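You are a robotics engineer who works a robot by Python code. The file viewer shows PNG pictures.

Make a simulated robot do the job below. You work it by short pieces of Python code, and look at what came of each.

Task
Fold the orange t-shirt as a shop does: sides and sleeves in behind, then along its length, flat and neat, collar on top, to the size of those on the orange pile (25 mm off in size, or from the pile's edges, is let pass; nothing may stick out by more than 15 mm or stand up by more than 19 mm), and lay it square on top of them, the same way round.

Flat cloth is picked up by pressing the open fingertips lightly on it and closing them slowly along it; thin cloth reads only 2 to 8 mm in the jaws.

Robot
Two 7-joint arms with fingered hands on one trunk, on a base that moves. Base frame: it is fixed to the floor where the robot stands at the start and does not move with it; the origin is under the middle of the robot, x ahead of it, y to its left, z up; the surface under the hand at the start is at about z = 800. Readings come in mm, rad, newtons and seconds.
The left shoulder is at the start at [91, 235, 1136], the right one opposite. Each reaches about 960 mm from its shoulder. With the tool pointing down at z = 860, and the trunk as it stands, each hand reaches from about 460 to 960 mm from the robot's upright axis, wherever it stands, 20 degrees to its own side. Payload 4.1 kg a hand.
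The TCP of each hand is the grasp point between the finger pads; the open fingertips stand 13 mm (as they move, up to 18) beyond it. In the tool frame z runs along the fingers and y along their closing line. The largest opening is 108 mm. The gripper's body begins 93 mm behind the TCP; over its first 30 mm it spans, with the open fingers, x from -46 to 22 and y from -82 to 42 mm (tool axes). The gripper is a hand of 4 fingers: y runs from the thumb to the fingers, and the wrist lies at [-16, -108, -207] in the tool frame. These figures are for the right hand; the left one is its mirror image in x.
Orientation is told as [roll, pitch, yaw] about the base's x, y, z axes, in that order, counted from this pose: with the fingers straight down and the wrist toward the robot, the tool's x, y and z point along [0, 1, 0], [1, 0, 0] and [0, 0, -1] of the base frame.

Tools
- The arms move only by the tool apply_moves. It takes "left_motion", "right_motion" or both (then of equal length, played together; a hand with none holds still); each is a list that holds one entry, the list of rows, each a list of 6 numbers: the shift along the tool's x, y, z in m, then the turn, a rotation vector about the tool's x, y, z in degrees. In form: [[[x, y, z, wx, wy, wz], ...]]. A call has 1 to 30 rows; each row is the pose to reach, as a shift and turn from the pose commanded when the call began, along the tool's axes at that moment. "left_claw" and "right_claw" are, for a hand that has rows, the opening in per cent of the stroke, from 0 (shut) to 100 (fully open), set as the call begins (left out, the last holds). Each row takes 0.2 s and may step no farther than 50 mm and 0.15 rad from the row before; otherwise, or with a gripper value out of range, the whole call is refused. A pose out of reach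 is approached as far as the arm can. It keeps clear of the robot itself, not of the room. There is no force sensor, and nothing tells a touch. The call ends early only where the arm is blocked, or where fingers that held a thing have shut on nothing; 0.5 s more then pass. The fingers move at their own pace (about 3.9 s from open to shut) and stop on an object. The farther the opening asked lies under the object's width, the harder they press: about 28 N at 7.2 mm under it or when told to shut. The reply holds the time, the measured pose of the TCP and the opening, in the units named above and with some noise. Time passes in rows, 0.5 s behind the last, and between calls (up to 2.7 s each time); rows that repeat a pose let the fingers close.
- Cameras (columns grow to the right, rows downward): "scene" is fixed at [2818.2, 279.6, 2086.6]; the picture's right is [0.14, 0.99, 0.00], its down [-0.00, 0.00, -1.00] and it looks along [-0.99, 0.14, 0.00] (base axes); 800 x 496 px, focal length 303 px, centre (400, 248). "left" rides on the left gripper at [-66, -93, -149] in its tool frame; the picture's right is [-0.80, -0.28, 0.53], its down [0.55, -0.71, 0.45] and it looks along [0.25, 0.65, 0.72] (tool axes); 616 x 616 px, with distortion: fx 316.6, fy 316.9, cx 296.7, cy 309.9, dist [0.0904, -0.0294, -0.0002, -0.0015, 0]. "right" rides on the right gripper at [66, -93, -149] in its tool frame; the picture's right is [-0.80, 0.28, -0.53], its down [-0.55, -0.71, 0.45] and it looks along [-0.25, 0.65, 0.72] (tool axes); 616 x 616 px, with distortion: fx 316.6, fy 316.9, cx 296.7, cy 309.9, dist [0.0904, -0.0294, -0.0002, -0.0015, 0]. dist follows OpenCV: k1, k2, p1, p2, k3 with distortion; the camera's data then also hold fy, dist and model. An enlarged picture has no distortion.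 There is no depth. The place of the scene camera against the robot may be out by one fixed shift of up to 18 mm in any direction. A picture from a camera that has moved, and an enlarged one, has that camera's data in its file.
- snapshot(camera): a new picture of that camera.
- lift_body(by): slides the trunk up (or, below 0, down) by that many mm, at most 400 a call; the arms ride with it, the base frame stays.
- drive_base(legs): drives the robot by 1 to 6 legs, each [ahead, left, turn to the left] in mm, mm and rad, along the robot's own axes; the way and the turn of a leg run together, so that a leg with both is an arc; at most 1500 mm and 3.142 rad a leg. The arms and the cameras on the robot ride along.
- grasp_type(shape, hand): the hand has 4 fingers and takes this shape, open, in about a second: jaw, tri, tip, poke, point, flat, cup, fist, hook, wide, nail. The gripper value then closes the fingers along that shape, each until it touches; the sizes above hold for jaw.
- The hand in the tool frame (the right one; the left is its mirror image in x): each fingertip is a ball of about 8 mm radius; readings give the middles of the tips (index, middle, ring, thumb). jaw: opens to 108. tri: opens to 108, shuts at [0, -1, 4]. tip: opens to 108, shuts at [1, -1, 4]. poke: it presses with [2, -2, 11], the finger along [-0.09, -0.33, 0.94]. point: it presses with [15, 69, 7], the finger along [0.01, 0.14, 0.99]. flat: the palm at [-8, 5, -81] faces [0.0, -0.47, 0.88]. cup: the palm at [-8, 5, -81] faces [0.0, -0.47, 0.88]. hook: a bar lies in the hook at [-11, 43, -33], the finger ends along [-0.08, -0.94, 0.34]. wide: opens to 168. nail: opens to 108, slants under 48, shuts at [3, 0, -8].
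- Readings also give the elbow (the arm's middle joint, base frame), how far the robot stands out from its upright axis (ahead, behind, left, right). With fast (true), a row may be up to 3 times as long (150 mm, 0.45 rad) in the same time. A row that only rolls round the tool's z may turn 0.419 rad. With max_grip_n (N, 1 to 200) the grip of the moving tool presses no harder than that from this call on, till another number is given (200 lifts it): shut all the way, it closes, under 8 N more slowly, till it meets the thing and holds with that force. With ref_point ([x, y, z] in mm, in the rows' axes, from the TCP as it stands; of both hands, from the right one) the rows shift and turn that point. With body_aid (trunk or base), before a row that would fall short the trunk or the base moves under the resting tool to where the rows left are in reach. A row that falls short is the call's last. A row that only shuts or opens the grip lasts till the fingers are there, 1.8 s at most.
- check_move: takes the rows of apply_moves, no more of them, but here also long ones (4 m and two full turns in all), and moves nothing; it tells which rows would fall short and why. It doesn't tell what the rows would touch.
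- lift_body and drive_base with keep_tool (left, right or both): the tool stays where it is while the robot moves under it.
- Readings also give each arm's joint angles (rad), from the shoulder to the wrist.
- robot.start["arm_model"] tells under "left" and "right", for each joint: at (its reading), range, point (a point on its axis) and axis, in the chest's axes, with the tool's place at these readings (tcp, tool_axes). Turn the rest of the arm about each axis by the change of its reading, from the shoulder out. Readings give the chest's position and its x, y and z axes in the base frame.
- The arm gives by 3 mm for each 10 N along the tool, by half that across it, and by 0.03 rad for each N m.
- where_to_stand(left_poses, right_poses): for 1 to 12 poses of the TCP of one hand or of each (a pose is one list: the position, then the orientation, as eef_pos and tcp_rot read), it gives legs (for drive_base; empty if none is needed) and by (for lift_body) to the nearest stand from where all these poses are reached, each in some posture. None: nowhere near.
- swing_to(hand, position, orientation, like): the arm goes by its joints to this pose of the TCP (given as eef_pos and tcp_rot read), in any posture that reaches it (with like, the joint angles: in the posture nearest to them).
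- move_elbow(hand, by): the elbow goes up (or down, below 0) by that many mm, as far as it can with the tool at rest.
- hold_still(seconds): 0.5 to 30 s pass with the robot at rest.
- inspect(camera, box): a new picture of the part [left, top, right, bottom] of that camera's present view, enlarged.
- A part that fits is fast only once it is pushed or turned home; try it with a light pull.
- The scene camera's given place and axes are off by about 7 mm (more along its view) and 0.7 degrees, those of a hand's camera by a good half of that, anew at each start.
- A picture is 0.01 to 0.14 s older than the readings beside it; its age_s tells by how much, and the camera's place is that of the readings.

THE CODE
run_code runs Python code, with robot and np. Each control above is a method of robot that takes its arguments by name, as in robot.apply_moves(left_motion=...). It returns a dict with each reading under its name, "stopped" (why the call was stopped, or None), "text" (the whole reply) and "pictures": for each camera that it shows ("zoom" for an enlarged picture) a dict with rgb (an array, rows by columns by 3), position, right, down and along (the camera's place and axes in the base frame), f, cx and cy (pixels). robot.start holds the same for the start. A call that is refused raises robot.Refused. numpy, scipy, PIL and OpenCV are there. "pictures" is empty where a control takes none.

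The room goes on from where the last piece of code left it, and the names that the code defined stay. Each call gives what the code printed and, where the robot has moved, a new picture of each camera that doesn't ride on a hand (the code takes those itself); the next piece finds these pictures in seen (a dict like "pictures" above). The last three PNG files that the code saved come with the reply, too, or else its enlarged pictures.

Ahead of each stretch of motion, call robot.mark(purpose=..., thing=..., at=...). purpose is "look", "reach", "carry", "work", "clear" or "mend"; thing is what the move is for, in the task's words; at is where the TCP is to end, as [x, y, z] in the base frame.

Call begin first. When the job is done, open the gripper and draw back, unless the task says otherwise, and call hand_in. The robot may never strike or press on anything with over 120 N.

Request:
begin()

```text
The code runs in /workdir/runs/start0.
clock: 0.0
left_eef_pos: [571.2, 194.5, 1076.1]
left_tcp_rot: [-0.002, 0.0, 0.002]
left_gripper_width: 107.4
left_shape: jaw
left_fingertips: [[-9.0, 61.3, 3.9], [10.5, 62.0, 3.9], [28.0, 63.2, -0.1], [6.7, -61.4, 2.0]]
left_joint angles: [1.293, 1.176, -0.817, 2.351, 1.213, -1.681, 1.381]
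left_elbow: [349.0, 517.0, 1170.0]
right_eef_pos: [588.4, -370.3, 1042.6]
right_tcp_rot: [0.002, 0.002, 0.0]
right_gripper_width: 107.8
right_shape: jaw
right_fingertips: [[9.7, 61.0, 4.1], [-10.1, 62.3, 3.3], [-27.3, 61.6, 0.7], [-6.5, -61.4, 2.1]]
right_joint angles: [0.85, 1.417, -0.375, 1.831, -1.826, 1.438, -2.58]
right_elbow: [240.0, -589.0, 1137.0]
trunk travel left (down, up): [-628.0, 312.0]
robot x, y, heading: [0.5, -2.7, -0.002]
stands out: [670.0, 290.0, 590.0, 670.0]
chest position: [4.2, -0.7, 1121.1]
chest axes: [[1.0, 0.0, -0.0037], [0.0, 1.0, 0.0007], [0.0037, -0.0007, 1.0]]
at 0 s; pictures: scene
```

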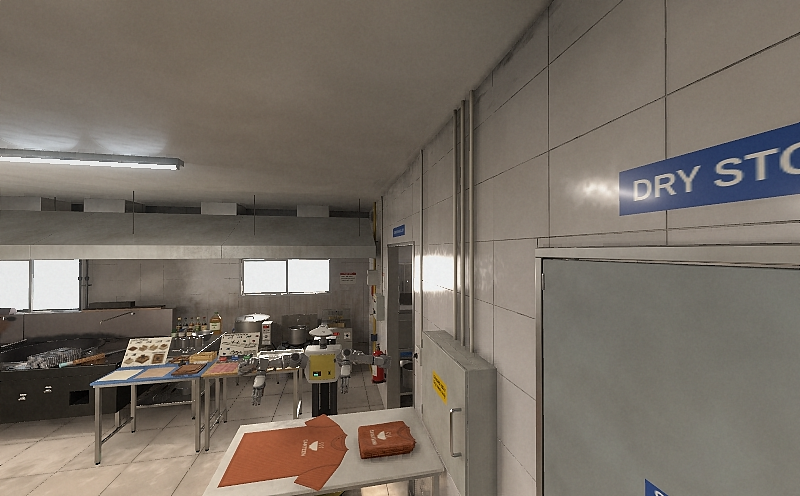

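```python
from PIL import Image
import json
print({k:v for k,v in robot.start.items() if k not in('pictures','text')})
r=robot.inspect(camera='scene',box=[190,380,460,496])
z=r['pictures']['zoom']; print({k:v for k,v in z.items() if k!='rgb'}, z['rgb'].shape)
Image.fromarray(z['rgb']).save('z.png')
for c in ['left','right']:
    r=robot.snapshot(camera=c); p=r['pictures'][c]
    print({k:v for k,v in p.items() if k!='rgb'})
    Image.fromarray(p['rgb']).save(c+'.png')
    globals()['p0'+c]=p
```

```text
{'stopped': None, 'clock': 0.0, 'left_eef_pos': [571.2, 194.5, 1076.1], 'left_tcp_rot': [-0.002, 0.0, 0.002], 'left_gripper_width': 107.4, 'left_shape': 'jaw', 'left_fingertips': [[-9.0, 61.3, 3.9], [10.5, 62.0, 3.9], [28.0, 63.2, -0.1], [6.7, -61.4, 2.0]], 'left_joint angles': [1.293, 1.176, -0.817, 2.351, 1.213, -1.681, 1.381], 'left_elbow': [349.0, 517.0, 1170.0], 'right_eef_pos': [588.4, -370.3, 1042.6], 'right_tcp_rot': [0.002, 0.002, 0.0], 'right_gripper_width': 107.8, 'right_shape': 'jaw', 'right_fingertips': [[9.7, 61.0, 4.1], [-10.1, 62.3, 3.3], [-27.3, 61.6, 0.7], [-6.5, -61.4, 2.1]], 'right_joint angles': [0.85, 1.417, -0.375, 1.831, -1.826, 1.438, -2.58], 'right_elbow': [240.0, -589.0, 1137.0], 'trunk travel left (down, up)': [-628.0, 312.0], 'robot x, y, heading': [0.5, -2.7, -0.002], 'stands out': [670.0, 290.0, 590.0, 670.0], 'chest position': [4.2, -0.7, 1121.1], 'chest axes': [[1.0, 0.0, -0.0037], [0.0, 1.0, 0.0007], [0.0037, -0.0007, 1.0]], 'arm_model': {'left': {'at': [1.29346, 1.1767, -0.81734, 2.35009, 1.2137, -1.68075, 1.38021], 'range': [[-1.15192, 2.96706], [-0.40143, 2.56563], [-2.56563, 2.56563], [0.03491, 2.51327], [-2.86234, 2.86234], [-2.00713, 2.00713], [-3.00197, 3.00197]], 'point': [[65.8, 166.4, 0.4], [86.7, 235.3, 15.6], [157.3, 325.6, 22.6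], [345.1, 517.6, 50.1], [383.8, 419.0, 80.7], [453.3, 212.5, 165.3], [486.8, 212.4, 121.6]], 'axis': [[0.0011, -0.9555, -0.2949], [0.2704, -0.2836, 0.92], [-0.615, -0.7861, -0.0616], [0.3095, -0.1689, -0.9358], [-0.0836, 0.9755, -0.2037], [-0.7793, -0.1914, -0.5967], [-0.6082, 0.0012, 0.7938]], 'slides': [False, False, False, False, False, False, False], 'tcp': [563.2, 195.9, -40.8], 'tool_axes': [[-0.0009, 1.0, -0.0022], [1.0, 0.0009, 0.008], [0.008, -0.0022, -1.0]]}, 'right': {'at': [0.84998, 1.41668, -0.37472, 1.83085, -1.82509, 1.43885, -2.57942], 'range': [[-1.15192, 2.96706], [-0.40143, 2.56563], [-2.56563, 2.56563], [0.03491, 2.51327], [-2.86234, 2.86234], [-2.00713, 2.00713], [-3.00197, 3.00197]], 'point': [[65.8, -164.9, 0.7], [82.1, -236.3, 7.8], [120.0, -344.8, 6.8], [235.4, -588.5, 17.4], [331.3, -559.0, 63.3], [471.1, -385.1, 132.9], [504.5, -385.1, 89.2]], 'axis': [[-0.0011, -0.9551, 0.2961], [-0.6574, -0.2225, -0.72], [0.3296, -0.9441, -0.0092], [-0.39, -0.145, 0.9093], [0.7462, 0.5289, 0.4044], [-0.4241, 0.8458, -0.3237], [0.6069, 0.0001, -0.7948]], 'slides': [False, False, False, False, False, False, False], 'tcp': [580.7, -368.9, -73.3], 'tool_axes': [[-0.0006, 1.0, -0.0003], [1.0, 0.0006, 0.0064], [0.0064, -0.0003, -1.0]]}}}
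{'position': array([2818.2,  279.6, 2086.6]), 'right': array([0.1419, 0.9899, 0.    ]), 'down': array([-4.1e-03,  6.0e-04, -1.0e+00]), 'along': array([-0.9899,  0.1419,  0.0041]), 'f': 898.4, 'cx': 622.2, 'cy': -238.8, 'age_s': 0.102} (496, 800, 3)
{'position': array([ 477.9,  128.1, 1225. ]), 'right': array([-0.2819, -0.7994, -0.5306]), 'down': array([-0.7074,  0.5468, -0.448 ]), 'along': array([ 0.6482,  0.249 , -0.7196]), 'f': 316.6, 'cx': 296.7, 'cy': 309.9, 'fy': 316.9, 'dist': array([ 0.0904, -0.0294, -0.0002, -0.0015,  0.    ]), 'model': 'radial', 'age_s': 0.025}
{'position': array([ 494.8, -305. , 1191.5]), 'right': array([ 0.2859, -0.7973,  0.5316]), 'down': array([-0.706 , -0.5504, -0.4458]), 'along': array([ 0.648 , -0.2479, -0.7202]), 'f': 316.6, 'cx': 296.7, 'cy': 309.9, 'fy': 316.9, 'dist': array([ 0.0904, -0.0294, -0.0002, -0.0015,  0.    ]), 'model': 'radial', 'age_s': 0.021}
at 0 s; pictures: z.png, left.png, right.png
```

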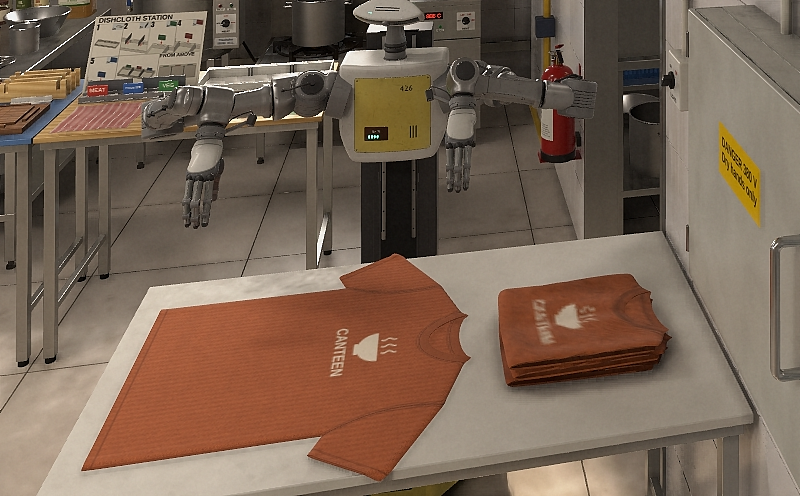

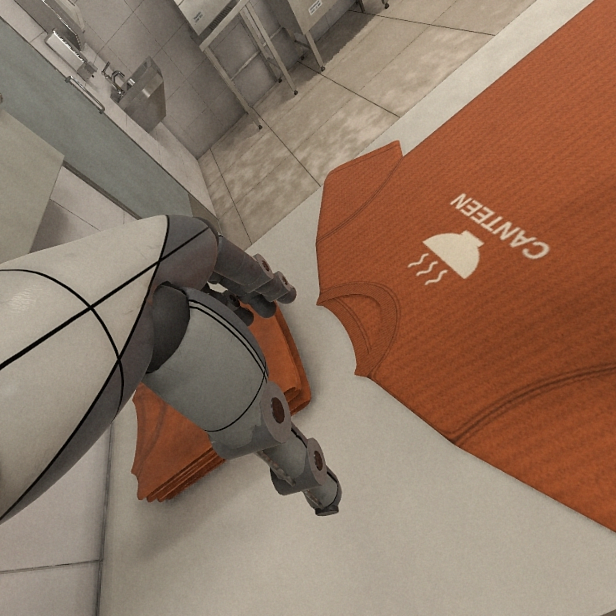

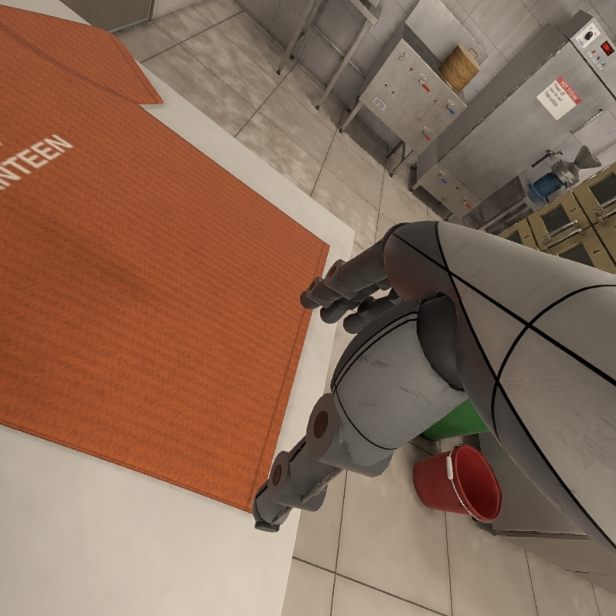

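```python
import cv2
def proj(p,P):
    P=np.asarray(P,float); d=P-np.array(p['position'])
    x=d@np.array(p['right']); y=d@np.array(p['down']); w=d@np.array(p['along'])
    w=np.where(w<1e-3,1e-3,w)
    x=x/w;y=y/w
    if 'dist' in p and p['dist'] is not None:
        k1,k2,p1,p2,k3=p['dist']; r2=x*x+y*y
        rad=1+k1*r2+k2*r2*r2+k3*r2**3
        xd=x*rad+2*p1*x*y+p2*(r2+2*x*x); yd=y*rad+p1*(r2+2*y*y)+2*p2*x*y
        bad=r2>2.6
        x=np.where(bad,1e3,xd);y=np.where(bad,1e3,yd)
    return np.stack([p['f']*x+p['cx'],p.get('fy',p['f'])*y+p['cy']],-1)
def ray(p,uv):
    u,v=uv
    x=(u-p['cx'])/p['f'];y=(v-p['cy'])/p.get('fy',p['f'])
    if 'dist' in p and p['dist'] is not None:
        q=cv2.undistortPointsIter(np.array([[[x,y]]],float),np.eye(3),np.array(p['dist'],float),None,None,(3,100,1e-9))[0,0]; x,y=q
    d=x*np.array(p['right'])+y*np.array(p['down'])+np.array(p['along'])
    return np.array(p['position'],float),d/np.linalg.norm(d)
def hit(p,uv,z=800):
    o,d=ray(p,uv); return o+d*(z-o[2])/d[2]
def tri(*obs):
    A=np.zeros((3,3));b=np.zeros(3);R=[]
    for p,uv in obs:
        o,d=ray(p,uv);M=np.eye(3)-np.outer(d,d);A+=M;b+=M@o;R.append((o,M))
    X=np.linalg.solve(A,b)
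    return X.round(1),[round(float(np.linalg.norm(M@(X-o))),1) for o,M in R]
def rect(p,z=800,xr=(300,1300),yr=(-700,800),s=1.0,grid=100):
    # top view: up=+x, left=+y
    xs=np.arange(xr[1],xr[0],-1/s);ys=np.arange(yr[1],yr[0],-1/s)
    Y,X=np.meshgrid(ys,xs)
    uv=proj(p,np.stack([X,Y,np.full_like(X,z)],-1)).astype(np.float32)
    im=cv2.remap(np.ascontiguousarray(p['rgb']),uv[...,0],uv[...,1],cv2.INTER_CUBIC)
    if grid:
        ov=im.copy()
        for x in range(int(np.ceil(xr[0]/grid)*grid),int(xr[1])+1,grid):
            v=int(round((xr[1]-x)*s));cv2.line(ov,(0,v),(im.shape[1],v),(0,255,255),1);cv2.putText(im,str(x),(2,v-2),0,0.4,(255,255,0),1);cv2.putText(ov,str(x),(2,v-2),0,0.4,(255,255,0),1)
        for y in range(int(np.ceil(yr[0]/grid)*grid),int(yr[1])+1,grid):
            u=int(round((yr[1]-y)*s));cv2.line(ov,(u,0),(u,im.shape[0]),(0,255,255),1);cv2.putText(im,str(y),(u+2,12),0,0.4,(255,255,0),1);cv2.putText(ov,str(y),(u+2,12),0,0.4,(255,255,0),1)
        im=cv2.addWeighted(im,0.7,ov,0.3,0)
    return im
def save(n,im): Image.fromarray(im).save(n+'.png')
z0=z
save('a',rect(z0,s=0.8));save('b',rect(p0left,s=0.8));save('c',rect(p0right,s=0.8))
```

```text
at 0 s; pictures: a.png, b.png, c.png
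```

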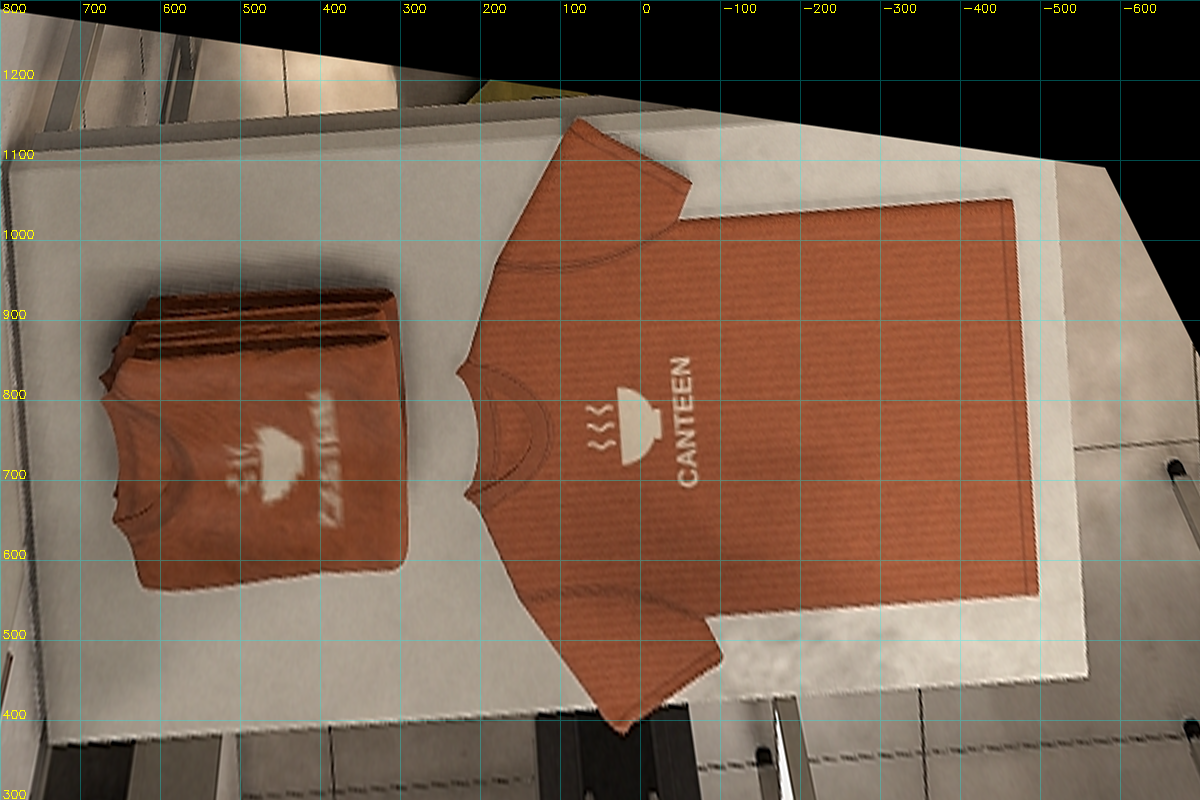

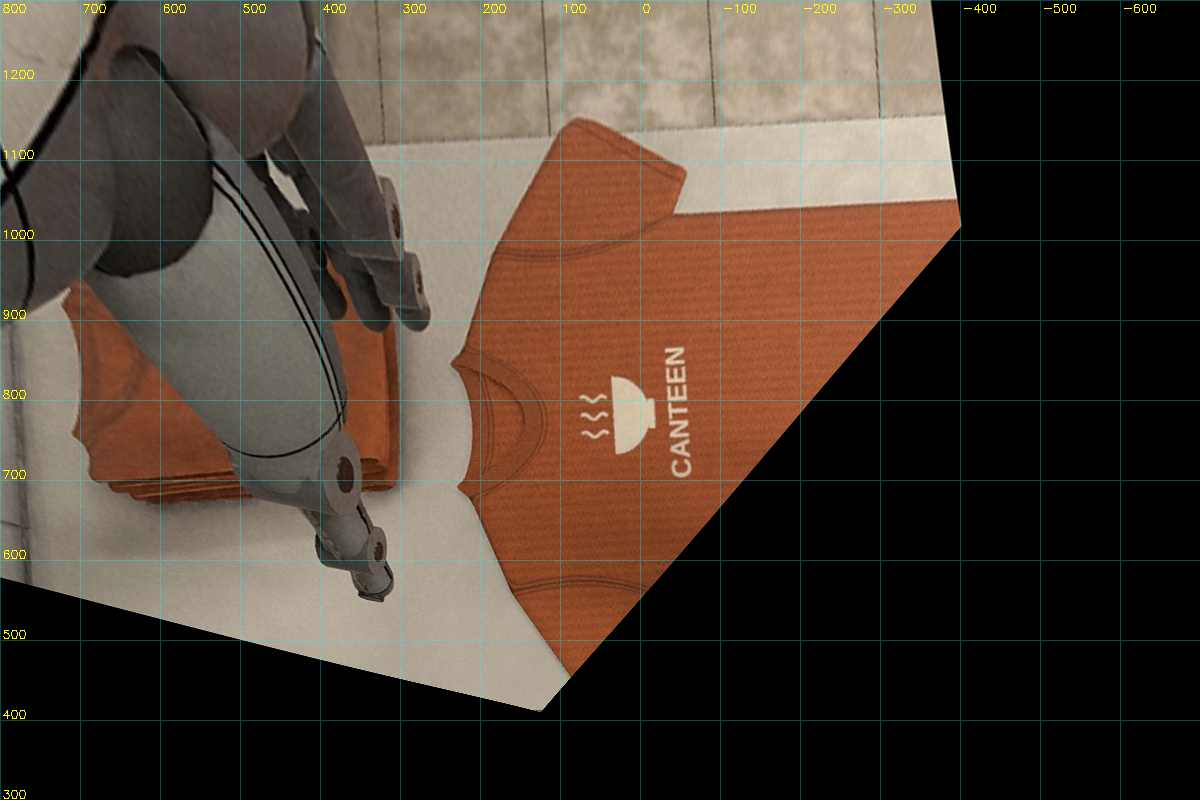

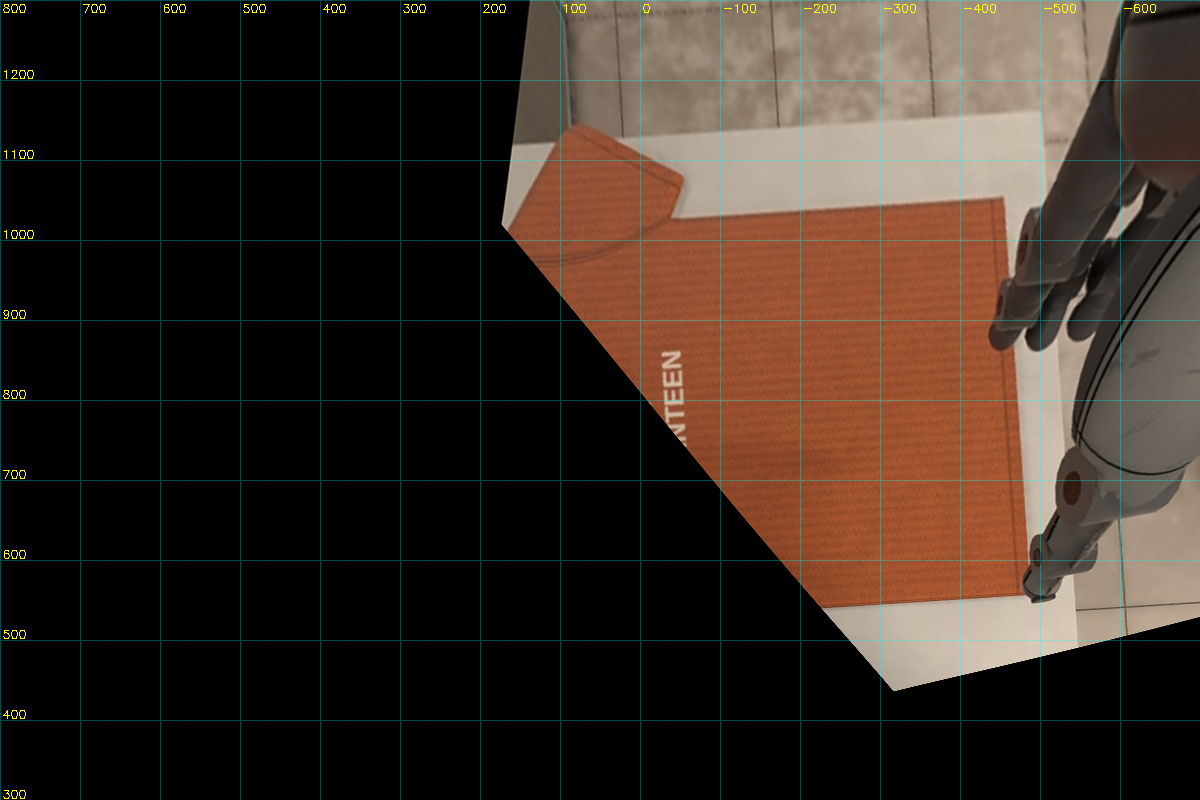

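```python
r=robot.inspect(camera='scene',box=[350,412,425,466]); zp=r['pictures']['zoom']; save('a',zp['rgb'])
r=robot.inspect(camera='left',box=[100,280,340,520]); zl=r['pictures']['zoom']; save('b',zl['rgb'])
r=robot.inspect(camera='scene',box=[280,410,360,496]); zc=r['pictures']['zoom']; save('c',zc['rgb'])
for q in (zp,zl,zc): print({k:v for k,v in q.items() if k!='rgb'}, q['rgb'].shape)
```

```text
{'position': array([2818.2,  279.6, 2086.6]), 'right': array([0.1419, 0.9899, 0.    ]), 'down': array([-4.1e-03,  6.0e-04, -1.0e+00]), 'along': array([-0.9899,  0.1419,  0.0041]), 'f': 2784.9, 'cx': 514.8, 'cy': -1506.4, 'age_s': 0.102} (496, 800, 3)
{'position': array([ 477.9,  128.1, 1225. ]), 'right': array([-0.2819, -0.7994, -0.5306]), 'down': array([-0.7074,  0.5468, -0.448 ]), 'along': array([ 0.6482,  0.249 , -0.7196]), 'f': 834.4, 'cx': 502.1, 'cy': 79.3, 'age_s': 0.025} (616, 616, 3)
{'position': array([2818.2,  279.6, 2086.6]), 'right': array([0.1419, 0.9899, 0.    ]), 'down': array([-4.1e-03,  6.0e-04, -1.0e+00]), 'along': array([-0.9899,  0.1419,  0.0041]), 'f': 1748.7, 'cx': 861.4, 'cy': -934.3, 'age_s': 0.102} (496, 800, 3)
at 0 s; pictures: a.png, b.png, c.png
```

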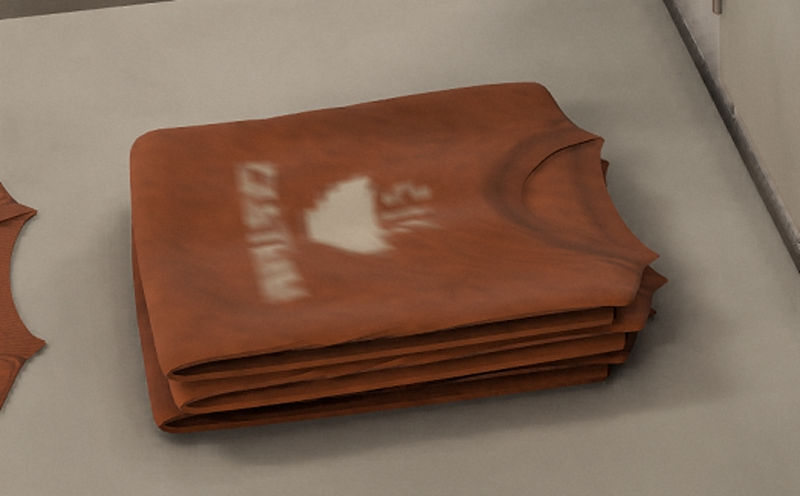

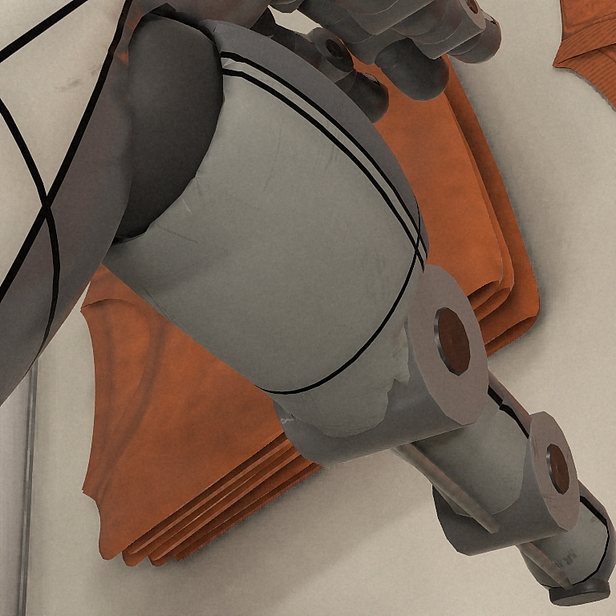

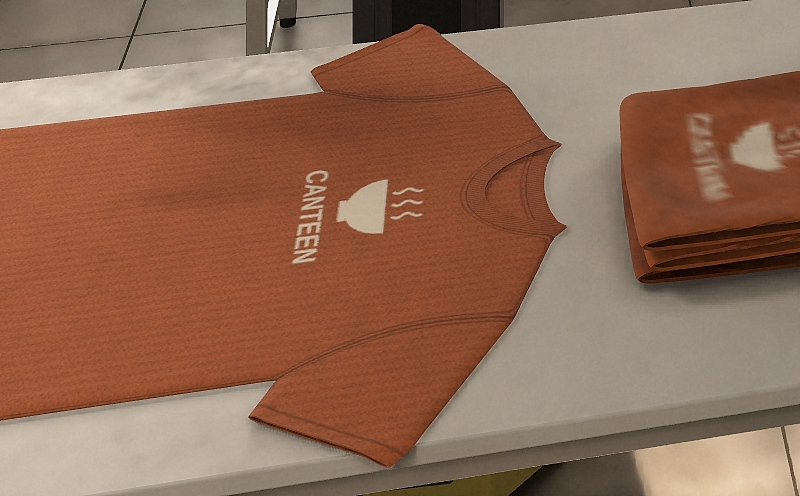

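```python
print('collar near',tri((zp,(602,139)),(zl,(83,491))))
print('collar far',tri((zp,(660,257)),(zl,(81,308))))
print('shoulder near',tri((zp,(541,85)),(zl,(107,560))))
print('fold near',tri((zp,(135,137)),(zl,(503,280))))
print('shirt collar near',tri((zc,(562,145)),(p0left,(355,374))))
print('shirt collar far',tri((zc,(567,227)),(p0left,(316,304))))
print('shirt armpit far',tri((zc,(277,379)),(p0left,(403,156)),(p0right,(140,104))))
print('sleeve far low',tri((zc,(248,417)),(p0left,(398,141)),(p0right,(164,102))))
print('hem far',tri((z0,(81,470)),(p0right,(329,246))))
print('hem near',tri((z0,(161,310)),(p0right,(251,513))))
for zz in (850,860,870):
    print(zz,[hit(zp,uv,zz).round()[:2] for uv in [(602,139),(660,257),(541,85),(135,137),(168,372),(632,305)]])
for n,uv in dict(hemfar=(81,470),hemnear=(161,310),tabNR=(150,287),tabNL=(661,232),tabFL=(753,420)).items(): print(n,hit(z0,uv).round())
save('a',rect(zp,z=860,xr=(550,1050),yr=(230,780),s=1.6,grid=50))
save('b',rect(zl,z=860,xr=(550,1050),yr=(230,780),s=1.6,grid=50))
```

```text
collar near (array([726.5, 646.7, 844.6]), [0.4, 0.4])
collar far (array([873.8, 661.7, 844. ]), [1.0, 1.0])
shoulder near (array([668.3, 608.2, 855.4]), [0.3, 0.3])
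fold near (array([691.3, 296.2, 855.2]), [1.4, 1.4])
shirt collar near (array([689.2, 224.7, 803.3]), [2.2, 2.2])
shirt collar far (array([842.4, 233.9, 804.2]), [1.7, 1.7])
shirt armpit far (array([1029.5,  -41.9,  802.3]), [2.5, 1.6, 1.4])
sleeve far low (array([1077.2,  -57.9,  803.1]), [4.5, 2.7, 2.0])
hem far (array([1053.4, -458.5,  800.5]), [5.0, 5.0])
hem near (array([ 558.4, -489.7,  796.6]), [7.5, 7.5])
850 [array([736., 645.]), array([882., 661.]), array([658., 610.]), array([683., 295.]), array([955., 315.]), array([931., 632.])]
860 [array([753., 642.]), array([897., 658.]), array([676., 607.]), array([701., 295.]), array([970., 314.]), array([946., 629.])]
870 [array([770., 639.]), array([913., 655.]), array([693., 605.]), array([718., 295.]), array([985., 314.]), array([961., 626.])]
hemfar [1050. -465.  800.]
hemnear [ 559. -496.  800.]
tabNR [ 456. -557.  800.]
tabNL [379. 737. 800.]
tabFL [1103.  785.  800.]
at 0 s; pictures: a.png, b.png
```

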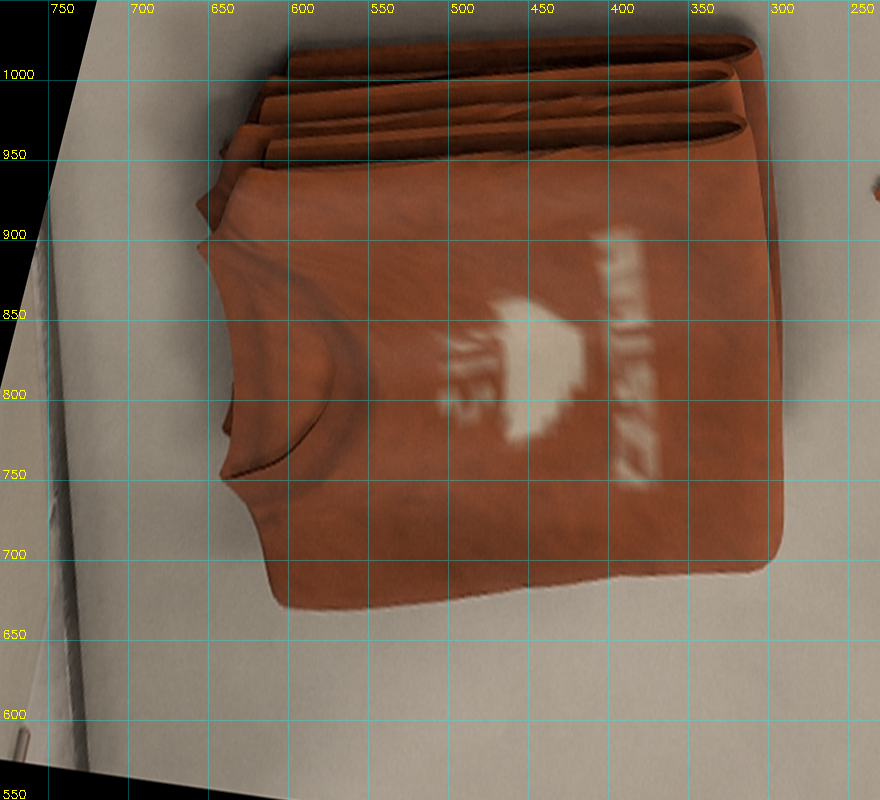

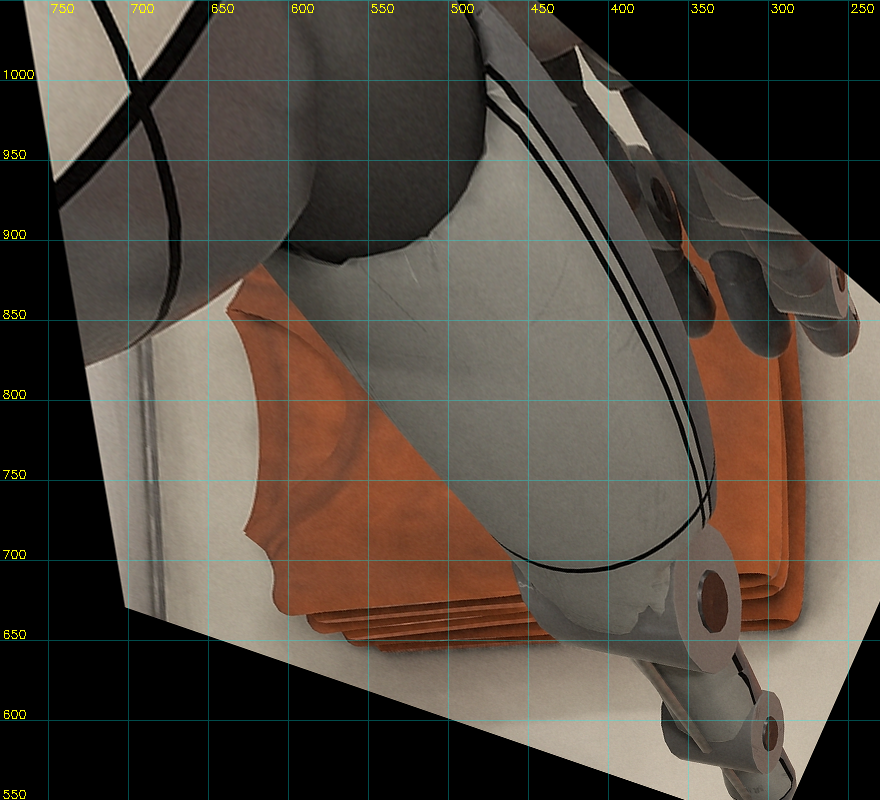

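```python
r=robot.inspect(camera='right',box=[190,420,300,530]); save('a',r['pictures']['zoom']['rgb'])
r=robot.inspect(camera='left',box=[300,270,420,390]); save('b',r['pictures']['zoom']['rgb'])
r=robot.inspect(camera='scene',box=[205,420,285,496]); save('c',r['pictures']['zoom']['rgb'])
```

```text
at 0 s; pictures: a.png, b.png, c.png
```

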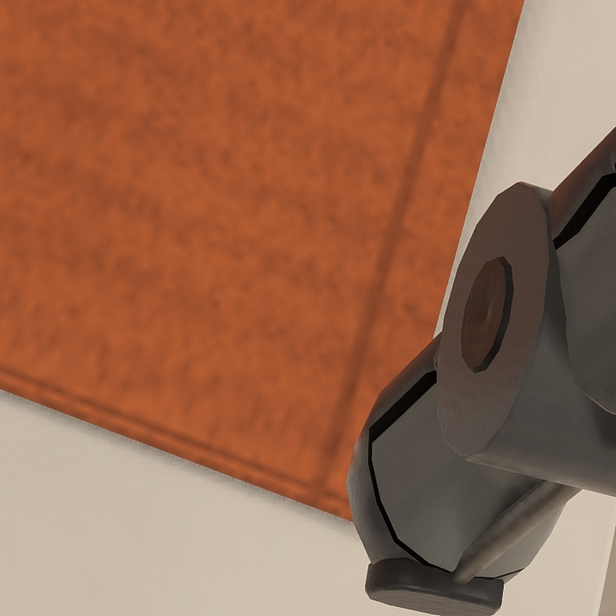

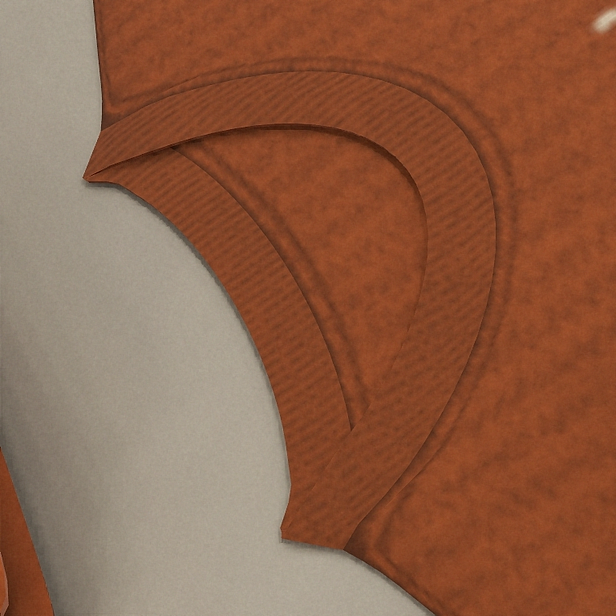

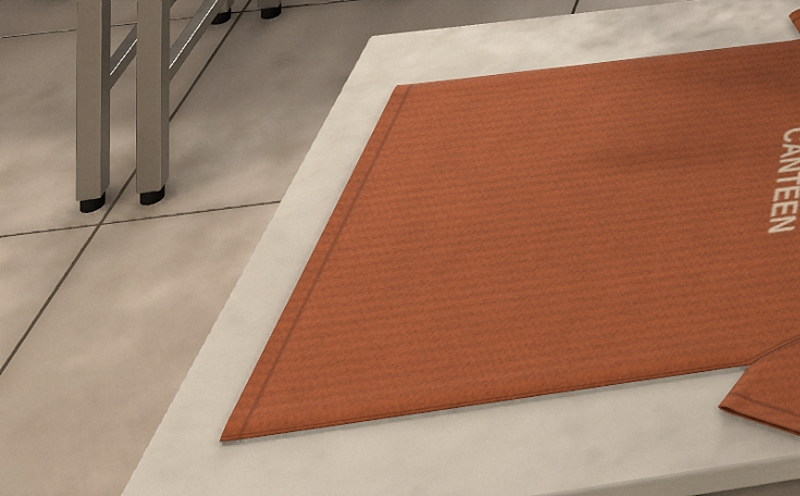

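```python
from scipy.spatial.transform import Rotation as Rot, Slerp
from scipy.optimize import least_squares
R0=np.array([[0,1,0],[1,0,0],[0,0,-1.]]).T
def Rof(rpy): return Rot.from_euler('xyz',rpy).as_matrix()@R0
def rpyof(R): return Rot.from_matrix(R@R0.T).as_euler('xyz')
AM=robot.start['arm_model']
def fk(h,q):
    m=AM[h];R=np.eye(3);t=np.zeros(3);pts=[]
    for i in range(7):
        p=np.array(m['point'][i]);a=np.array(m['axis'][i]);a=a/np.linalg.norm(a)
        pts.append(R@p+t)
        Ri=Rot.from_rotvec(a*(q[i]-m['at'][i])).as_matrix()
        t=t+R@(p-Ri@p);R=R@Ri
    return R@np.array(m['tcp'])+t,R@np.array(m['tool_axes']).T,np.array(pts)
def ik(h,P,R,stand,q0=None,n=1,seed=0):
    # stand = x,y,heading,chest z
    Rb=Rot.from_euler('z',stand[2]).as_matrix();o=np.array([stand[0],stand[1],stand[3]])+Rb@np.array([4,0,0])
    Pc=Rb.T@(np.array(P)-o);Rc=Rb.T@R
    lo,hi=np.array(AM[h]['range']).T;lo=lo+0.05;hi=hi-0.05
    rng=np.random.default_rng(seed);out=[]
    for k in range(n):
        qs=np.clip(np.array(q0 if q0 is not None else AM[h]['at']),lo+1e-3,hi-1e-3) if k==0 else rng.uniform(lo,hi)
        def f(q):
            p,r,_=fk(h,q);return np.r_[p-Pc,300*Rot.from_matrix(r@Rc.T).as_rotvec(),0.5*(q-qs)]
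        s=least_squares(f,qs,bounds=(lo,hi),max_nfev=60)
        e=np.linalg.norm(s.fun[:6]);pts=fk(h,s.x)[2]@Rb.T+o
        out.append((round(e,1),s.x.round(2),pts[3].round()))
    return out if n>1 else out[0]
TH=0.063
ew=np.array([np.cos(TH),np.sin(TH),0]);eu=np.array([-np.sin(TH),np.cos(TH),0]);O=np.array([805.5,-474,0])
def S(w,u,z): return O+w*ew+u*eu+np.array([0,0,z])
def toS(P): d=np.array(P)-O;return np.array([d@ew,d@eu,P[2]]).round(1)
def Rs(tilt=0,yaw=0,side=0): # tilt>0: fingers point along +tool y (deg)
    return Rot.from_euler('z',TH+np.radians(yaw)).as_matrix()@Rot.from_euler('y',-np.radians(tilt)).as_matrix()@Rot.from_euler('x',np.radians(side)).as_matrix()@R0
for wst in (-720,-680):
  b=S(wst,330,0);st=(b[0],b[1],TH,1121)
  print('stand',st)
  for (w,z,t) in [(138,815,0),(138,820,-20),(138,820,-35),(-138,1080,0),(-138,815,0),(-138,820,30),(138,1080,0)]:
    print(w,z,t,ik('left',S(w,635,z),Rs(t),st),ik('right',S(w,25,z),Rs(t),st))
r=robot.inspect(camera='scene',box=[300,300,560,496]); zk=r['pictures']['zoom']; save('a',zk['rgb'])
```

```text
stand (np.float64(66.15211732974643), np.float64(-189.98466873949747), 0.063, 1121)
138 815 0 (np.float64(0.0), array([ 1.14,  0.75, -1.14,  1.09,  0.98, -0.91,  0.7 ]), array([ 459.,  248., 1046.])) (np.float64(0.0), array([ 1.21,  0.74, -1.1 ,  0.67, -1.83,  0.82, -2.95]), array([ 521., -562., 1070.]))
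138 820 -20 (np.float64(14.2), array([ 1.4 ,  0.46, -1.36,  0.37,  1.57, -1.11,  0.19]), array([ 518.,  118., 1093.])) (np.float64(49.5), array([ 1.36,  0.67, -1.38,  0.51, -1.57,  1.05, -2.95]), array([ 540., -521., 1104.]))
138 820 -35 (np.float64(61.5), array([ 1.41,  0.45, -1.34,  0.37,  1.58, -1.29,  0.19]), array([ 519.,  115., 1097.])) (np.float64(92.7), array([ 1.38,  0.63, -1.36,  0.43, -1.57,  1.24, -2.95]), array([ 545., -502., 1105.]))
-138 1080 0 (np.float64(0.0), array([ 1.14,  1.43, -0.73,  2.27,  1.28, -1.48,  1.12]), array([ 296.,  400., 1181.])) (np.float64(0.0), array([ 1.05,  1.3 , -0.44,  1.87, -1.86,  1.61, -2.44]), array([ 393., -731., 1146.]))
-138 815 0 (np.float64(0.0), array([ 0.68,  1.26, -1.01,  2.23,  0.59, -1.16,  1.27]), array([ 278.,  401., 1047.])) (np.float64(0.0), array([ 0.58,  1.16, -0.55,  1.95, -2.28,  1.23, -2.36]), array([ 348., -739., 1013.]))
-138 820 30 (np.float64(0.0), array([ 0.33,  1.21, -0.95,  2.21, -0.32, -0.99,  1.61]), array([207., 404., 984.])) (np.float64(0.0), array([ 0.04,  0.75, -0.02,  2.19, -2.81,  0.99, -2.61]), array([ 216., -681.,  844.]))
138 1080 0 (np.float64(0.0), array([ 1.48,  0.83, -0.99,  1.08,  1.18, -1.29,  0.54]), array([ 474.,  240., 1178.])) (np.float64(8.1), array([ 1.63,  0.88, -1.33,  0.69, -1.57,  1.11, -2.95]), array([ 517., -563., 1228.]))
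stand (np.float64(106.07276358120822), np.float64(-187.46633538871652), 0.063, 1121)
138 815 0 (np.float64(0.0), array([ 1.07,  0.86, -1.11,  1.33,  0.89, -0.96,  0.83]), array([ 470.,  289., 1041.])) (np.float64(0.0), array([ 1.  ,  0.77, -0.66,  0.97, -2.21,  1.04, -2.87]), array([ 529., -596., 1017.]))
138 820 -20 (np.float64(0.0), array([ 1.25,  0.64, -1.07,  0.84,  1.24, -1.25,  0.43]), array([ 529.,  203., 1067.])) (np.float64(24.3), array([ 1.34,  0.73, -1.36,  0.61, -1.57,  1.09, -2.95]), array([ 572., -542., 1104.]))
138 820 -35 (np.float64(30.4), array([ 1.4 ,  0.45, -1.32,  0.37,  1.58, -1.35,  0.18]), array([ 558.,  120., 1095.])) (np.float64(65.8), array([ 1.36,  0.67, -1.35,  0.5 , -1.57,  1.29, -2.95]), array([ 581., -517., 1104.]))
-138 1080 0 (np.float64(0.0), array([ 1.12,  1.52, -0.7 ,  2.39,  1.33, -1.45,  1.18]), array([ 303.,  413., 1196.])) (np.float64(0.0), array([ 1.  ,  1.37, -0.4 ,  1.99, -1.81,  1.61, -2.37]), array([ 408., -745., 1154.]))
-138 815 0 (np.float64(0.0), array([ 0.61,  1.32, -1.  ,  2.34,  0.53, -1.18,  1.33]), array([ 293.,  414., 1053.])) (np.float64(0.0), array([ 0.51,  1.23, -0.53,  2.08, -2.29,  1.24, -2.28]), array([ 365., -752., 1023.]))
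-138 820 30 (np.float64(0.0), array([ 0.28,  1.28, -1.  ,  2.3 , -0.4 , -1.04,  1.69]), array([ 227.,  416., 1001.])) (np.float64(0.0), array([-0.06,  0.75,  0.03,  2.3 , -2.81,  1.  , -2.62]), array([ 218., -682.,  841.]))
138 1080 0 (np.float64(0.0), array([ 1.41,  0.94, -0.95,  1.33,  1.16, -1.35,  0.67]), array([ 489.,  282., 1169.])) (np.float64(0.0), array([ 1.37,  0.86, -0.61,  0.93, -2.11,  1.41, -2.93]), array([ 555., -587., 1156.]))
at 0 s; pictures: a.png
```

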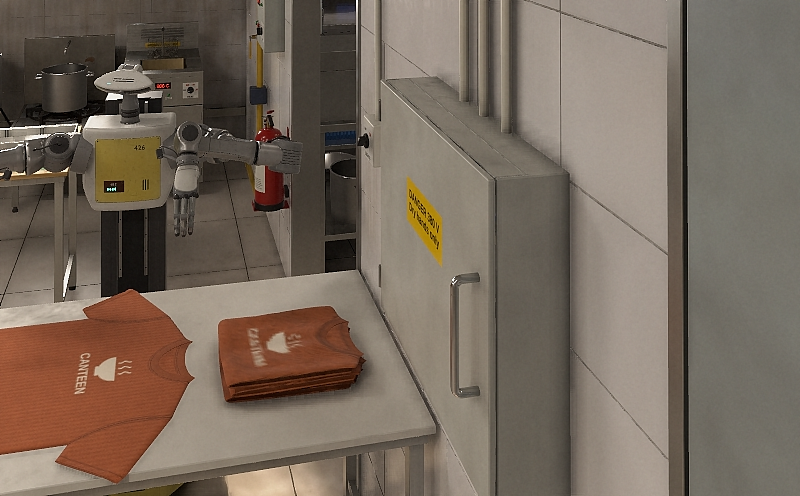

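```python
r=robot.inspect(camera='scene',box=[290,440,450,496]); zb=r['pictures']['zoom']; save('a',zb['rgb'])
r=robot.inspect(camera='scene',box=[280,310,440,440]); zr=r['pictures']['zoom']; save('b',zr['rgb'])
print(robot.where_to_stand(left_poses=[list(S(138,635,815))+list(rpyof(Rs(0))),list(S(138,635,820))+list(rpyof(Rs(-20))),list(S(-138,635,820))+list(rpyof(Rs(25)))],right_poses=[list(S(138,25,815))+list(rpyof(Rs(0))),list(S(138,25,820))+list(rpyof(Rs(-20))),list(S(-138,25,820))+list(rpyof(Rs(25)))])['text'])
```

```text
legs: [[300.0, -75.0, 0.0]]
by: 100.0
at 0 s; pictures: scene, a.png, b.png
```

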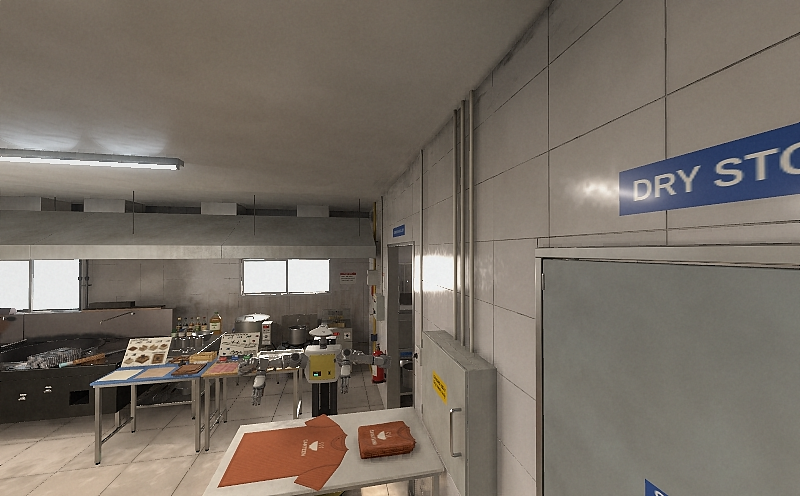

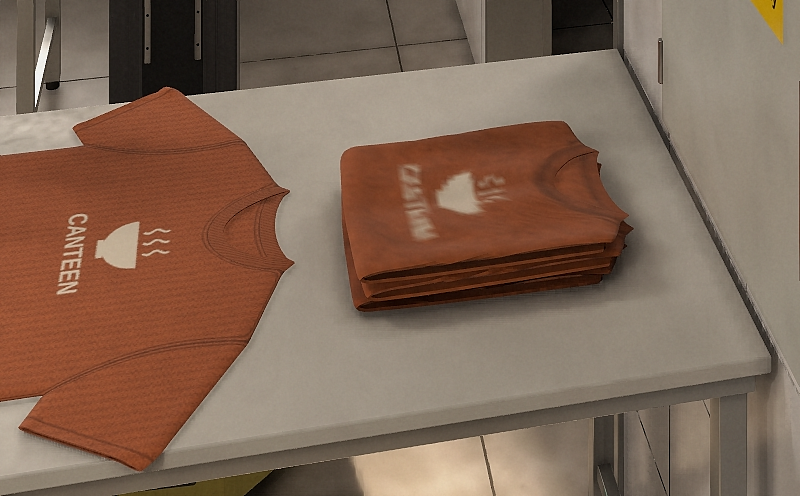

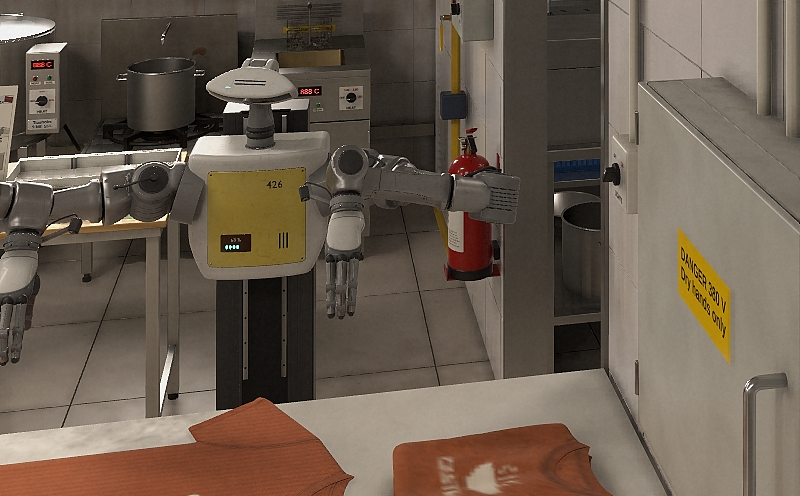

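```python
HH=('left','right')
cmd={};last={}
def sync(r,hands=HH):
    for h in hands: cmd[h]=(np.array(r[h+'_eef_pos'],float),Rof(r[h+'_tcp_rot']))
def rep(r):
    global last; last=r
    print('t',r['clock'],'stopped',r['stopped'],'base',r['robot x, y, heading'],'chest z',r['chest position'][2])
    for h in HH:
        print(h,'S',toS(r[h+'_eef_pos']),'err',(np.array(r[h+'_eef_pos'])-cmd[h][0]).round(1) if h in cmd else '','rot',r[h+'_tcp_rot'],'w',r[h+'_gripper_width'],'elbow',r[h+'_elbow'])
        print('   tips',r[h+'_fingertips'],'q',r[h+'_joint angles'])
def torows(h,poses):
    p0,Rr=cmd[h]
    return [[*map(float,Rr.T@(p-p0)/1000),*map(float,np.degrees(Rot.from_matrix(Rr.T@R).as_rotvec()))] for p,R in poses]
def play(L=None,Rt=None,lc=None,rc=None,check=False,quiet=False,**kw):
    n=len(L if L is not None else Rt);r=None
    for i in range(0,n,30):
        a={}
        if L is not None:
            a['left_motion']=[torows('left',L[i:i+30])]
            if lc is not None and not check: a['left_claw']=lc
        if Rt is not None:
            a['right_motion']=[torows('right',Rt[i:i+30])]
            if rc is not None and not check: a['right_claw']=rc
        if check: print(robot.check_move(**a)['text']);continue
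        r=robot.apply_moves(**a,**kw)
        if L is not None: cmd['left']=L[i:i+30][-1]
        if Rt is not None: cmd['right']=Rt[i:i+30][-1]
        if r['stopped']: print(r['text']);break
    if r is not None:
        globals()['last']=r
        if not quiet: rep(r)
    return r
from scipy.interpolate import PchipInterpolator
def path(h,wps,n,ease=True,ts=None):
    W=[cmd[h]]+list(wps);P=np.array([w[0] for w in W]);RR=Rot.from_matrix(np.array([w[1] for w in W]))
    if ts is None:
        d=np.linalg.norm(np.diff(P,axis=0),axis=1)+150*(RR[:-1].inv()*RR[1:]).magnitude()+1e-6
        ts=np.r_[0,np.cumsum(d)]/d.sum()
    t=np.arange(1,n+1)/n
    if ease: t=0.5*t+0.5*(0.5-0.5*np.cos(np.pi*t))
    t=np.clip(t,0,ts[-1])
    f=PchipInterpolator(ts,P,axis=0) if len(W)>2 else (lambda x:P[0]+np.outer(x,P[1]-P[0]))
    return list(zip(f(t),Slerp(ts,RR)(t).as_matrix()))
def snap(c):
    return robot.snapshot(camera=c)['pictures'][c]
def zoom(c,box):
    return robot.inspect(camera=c,box=box)['pictures']['zoom']
def rectS(p,z=802,wr=(-420,420),ur=(-80,1250),s=0.8,grid=100):
    ws=np.arange(wr[1],wr[0],-1/s);us=np.arange(ur[1],ur[0],-1/s)
    U,W=np.meshgrid(us,ws)
    P=O+W[...,None]*ew+U[...,None]*eu+np.array([0,0,z])
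    uv=proj(p,P).astype(np.float32)
    im=cv2.remap(np.ascontiguousarray(p['rgb']),uv[...,0],uv[...,1],cv2.INTER_CUBIC)
    if grid:
        ov=im.copy()
        for x in range(int(np.ceil(wr[0]/grid)*grid),int(wr[1])+1,grid):
            v=int(round((wr[1]-x)*s));cv2.line(ov,(0,v),(im.shape[1],v),(0,255,255),1)
            for q in(im,ov):cv2.putText(q,str(x),(2,v-2),0,0.4,(255,255,0),1)
        for y in range(int(np.ceil(ur[0]/grid)*grid),int(ur[1])+1,grid):
            u=int(round((ur[1]-y)*s));cv2.line(ov,(u,0),(u,im.shape[0]),(0,255,255),1)
            for q in(im,ov):cv2.putText(q,str(y),(u+2,12),0,0.4,(255,255,0),1)
        im=cv2.addWeighted(im,0.72,ov,0.28,0)
    return im
print(hit(zb,(270,470),250),hit(zb,(245,494),250))
b=S(-720,330,0)
robot.mark(purpose='reach',thing='orange t-shirt',at=[float(v) for v in S(-138,25,900)])
r=robot.drive_base(legs=[[float(b[0]+5),float(b[1]+3),0.065]]); sync(r); rep(r)
L=path('left',[(S(-138,635,900),Rs())],10);Rt=path('right',[(S(-138,25,900),Rs())],10)
r=play(L,Rt,lc=48,rc=48)
p1l=snap('left');p1r=snap('right')
save('a',np.hstack([p1l['rgb'],p1r['rgb']]))
save('b',rectS(p1l,ur=(200,1250)));save('c',rectS(p1r,ur=(-100,800)))
```

```text
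[468.21303256 186.34975673 250.        ] [508.56394728 151.28939582 250.        ]
t 2.2 stopped None base [75.5, -184.2, 0.06] chest z 1121.1
left S [-138.2  529.1 1076.1] err [0. 0. 0.] rot [0.0, 0.0, 0.065] w 107.4 elbow [393.0, 353.0, 1170.0]
   tips [[-9.0, 61.3, 3.9], [10.5, 62.0, 3.9], [28.0, 63.2, -0.1], [6.7, -61.4, 2.0]] q [1.295, 1.175, -0.819, 2.349, 1.215, -1.682, 1.381]
right S [-121.2  -35.5 1042.7] err [0. 0. 0.] rot [0.002, 0.002, 0.065] w 107.8 elbow [353.0, -758.0, 1137.0]
   tips [[9.7, 61.0, 4.1], [-10.1, 62.3, 3.3], [-27.3, 61.6, 0.7], [-6.5, -61.4, 2.1]] q [0.848, 1.417, -0.375, 1.831, -1.824, 1.438, -2.58]
t 5.3 stopped None base [75.5, -184.2, 0.06] chest z 1121.6
left S [-138.3  635.2  900.6] err [-0.3  0.1  0.6] rot [0.0, 0.0, 0.065] w 50.7 elbow [286.0, 414.0, 1097.0]
   tips [[-7.9, 34.1, 4.1], [10.0, 32.6, 3.9], [27.0, 33.4, 0.3], [3.2, -33.6, 3.1]] q [0.789, 1.363, -0.902, 2.356, 0.796, -1.272, 1.264]
right S [-138.7   25.5  901. ] err [-0.7  0.4  1. ] rot [0.002, 0.002, 0.065] w 52.0 elbow [361.0, -748.0, 1072.0]
   tips [[7.6, 33.9, 4.1], [-10.8, 32.6, 4.2], [-27.1, 34.7, 0.2], [-3.1, -34.6, 3.4]] q [0.696, 1.288, -0.511, 2.025, -2.107, 1.323, -2.334]
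at 5 s; pictures: scene, a.png, b.png, c.png
```

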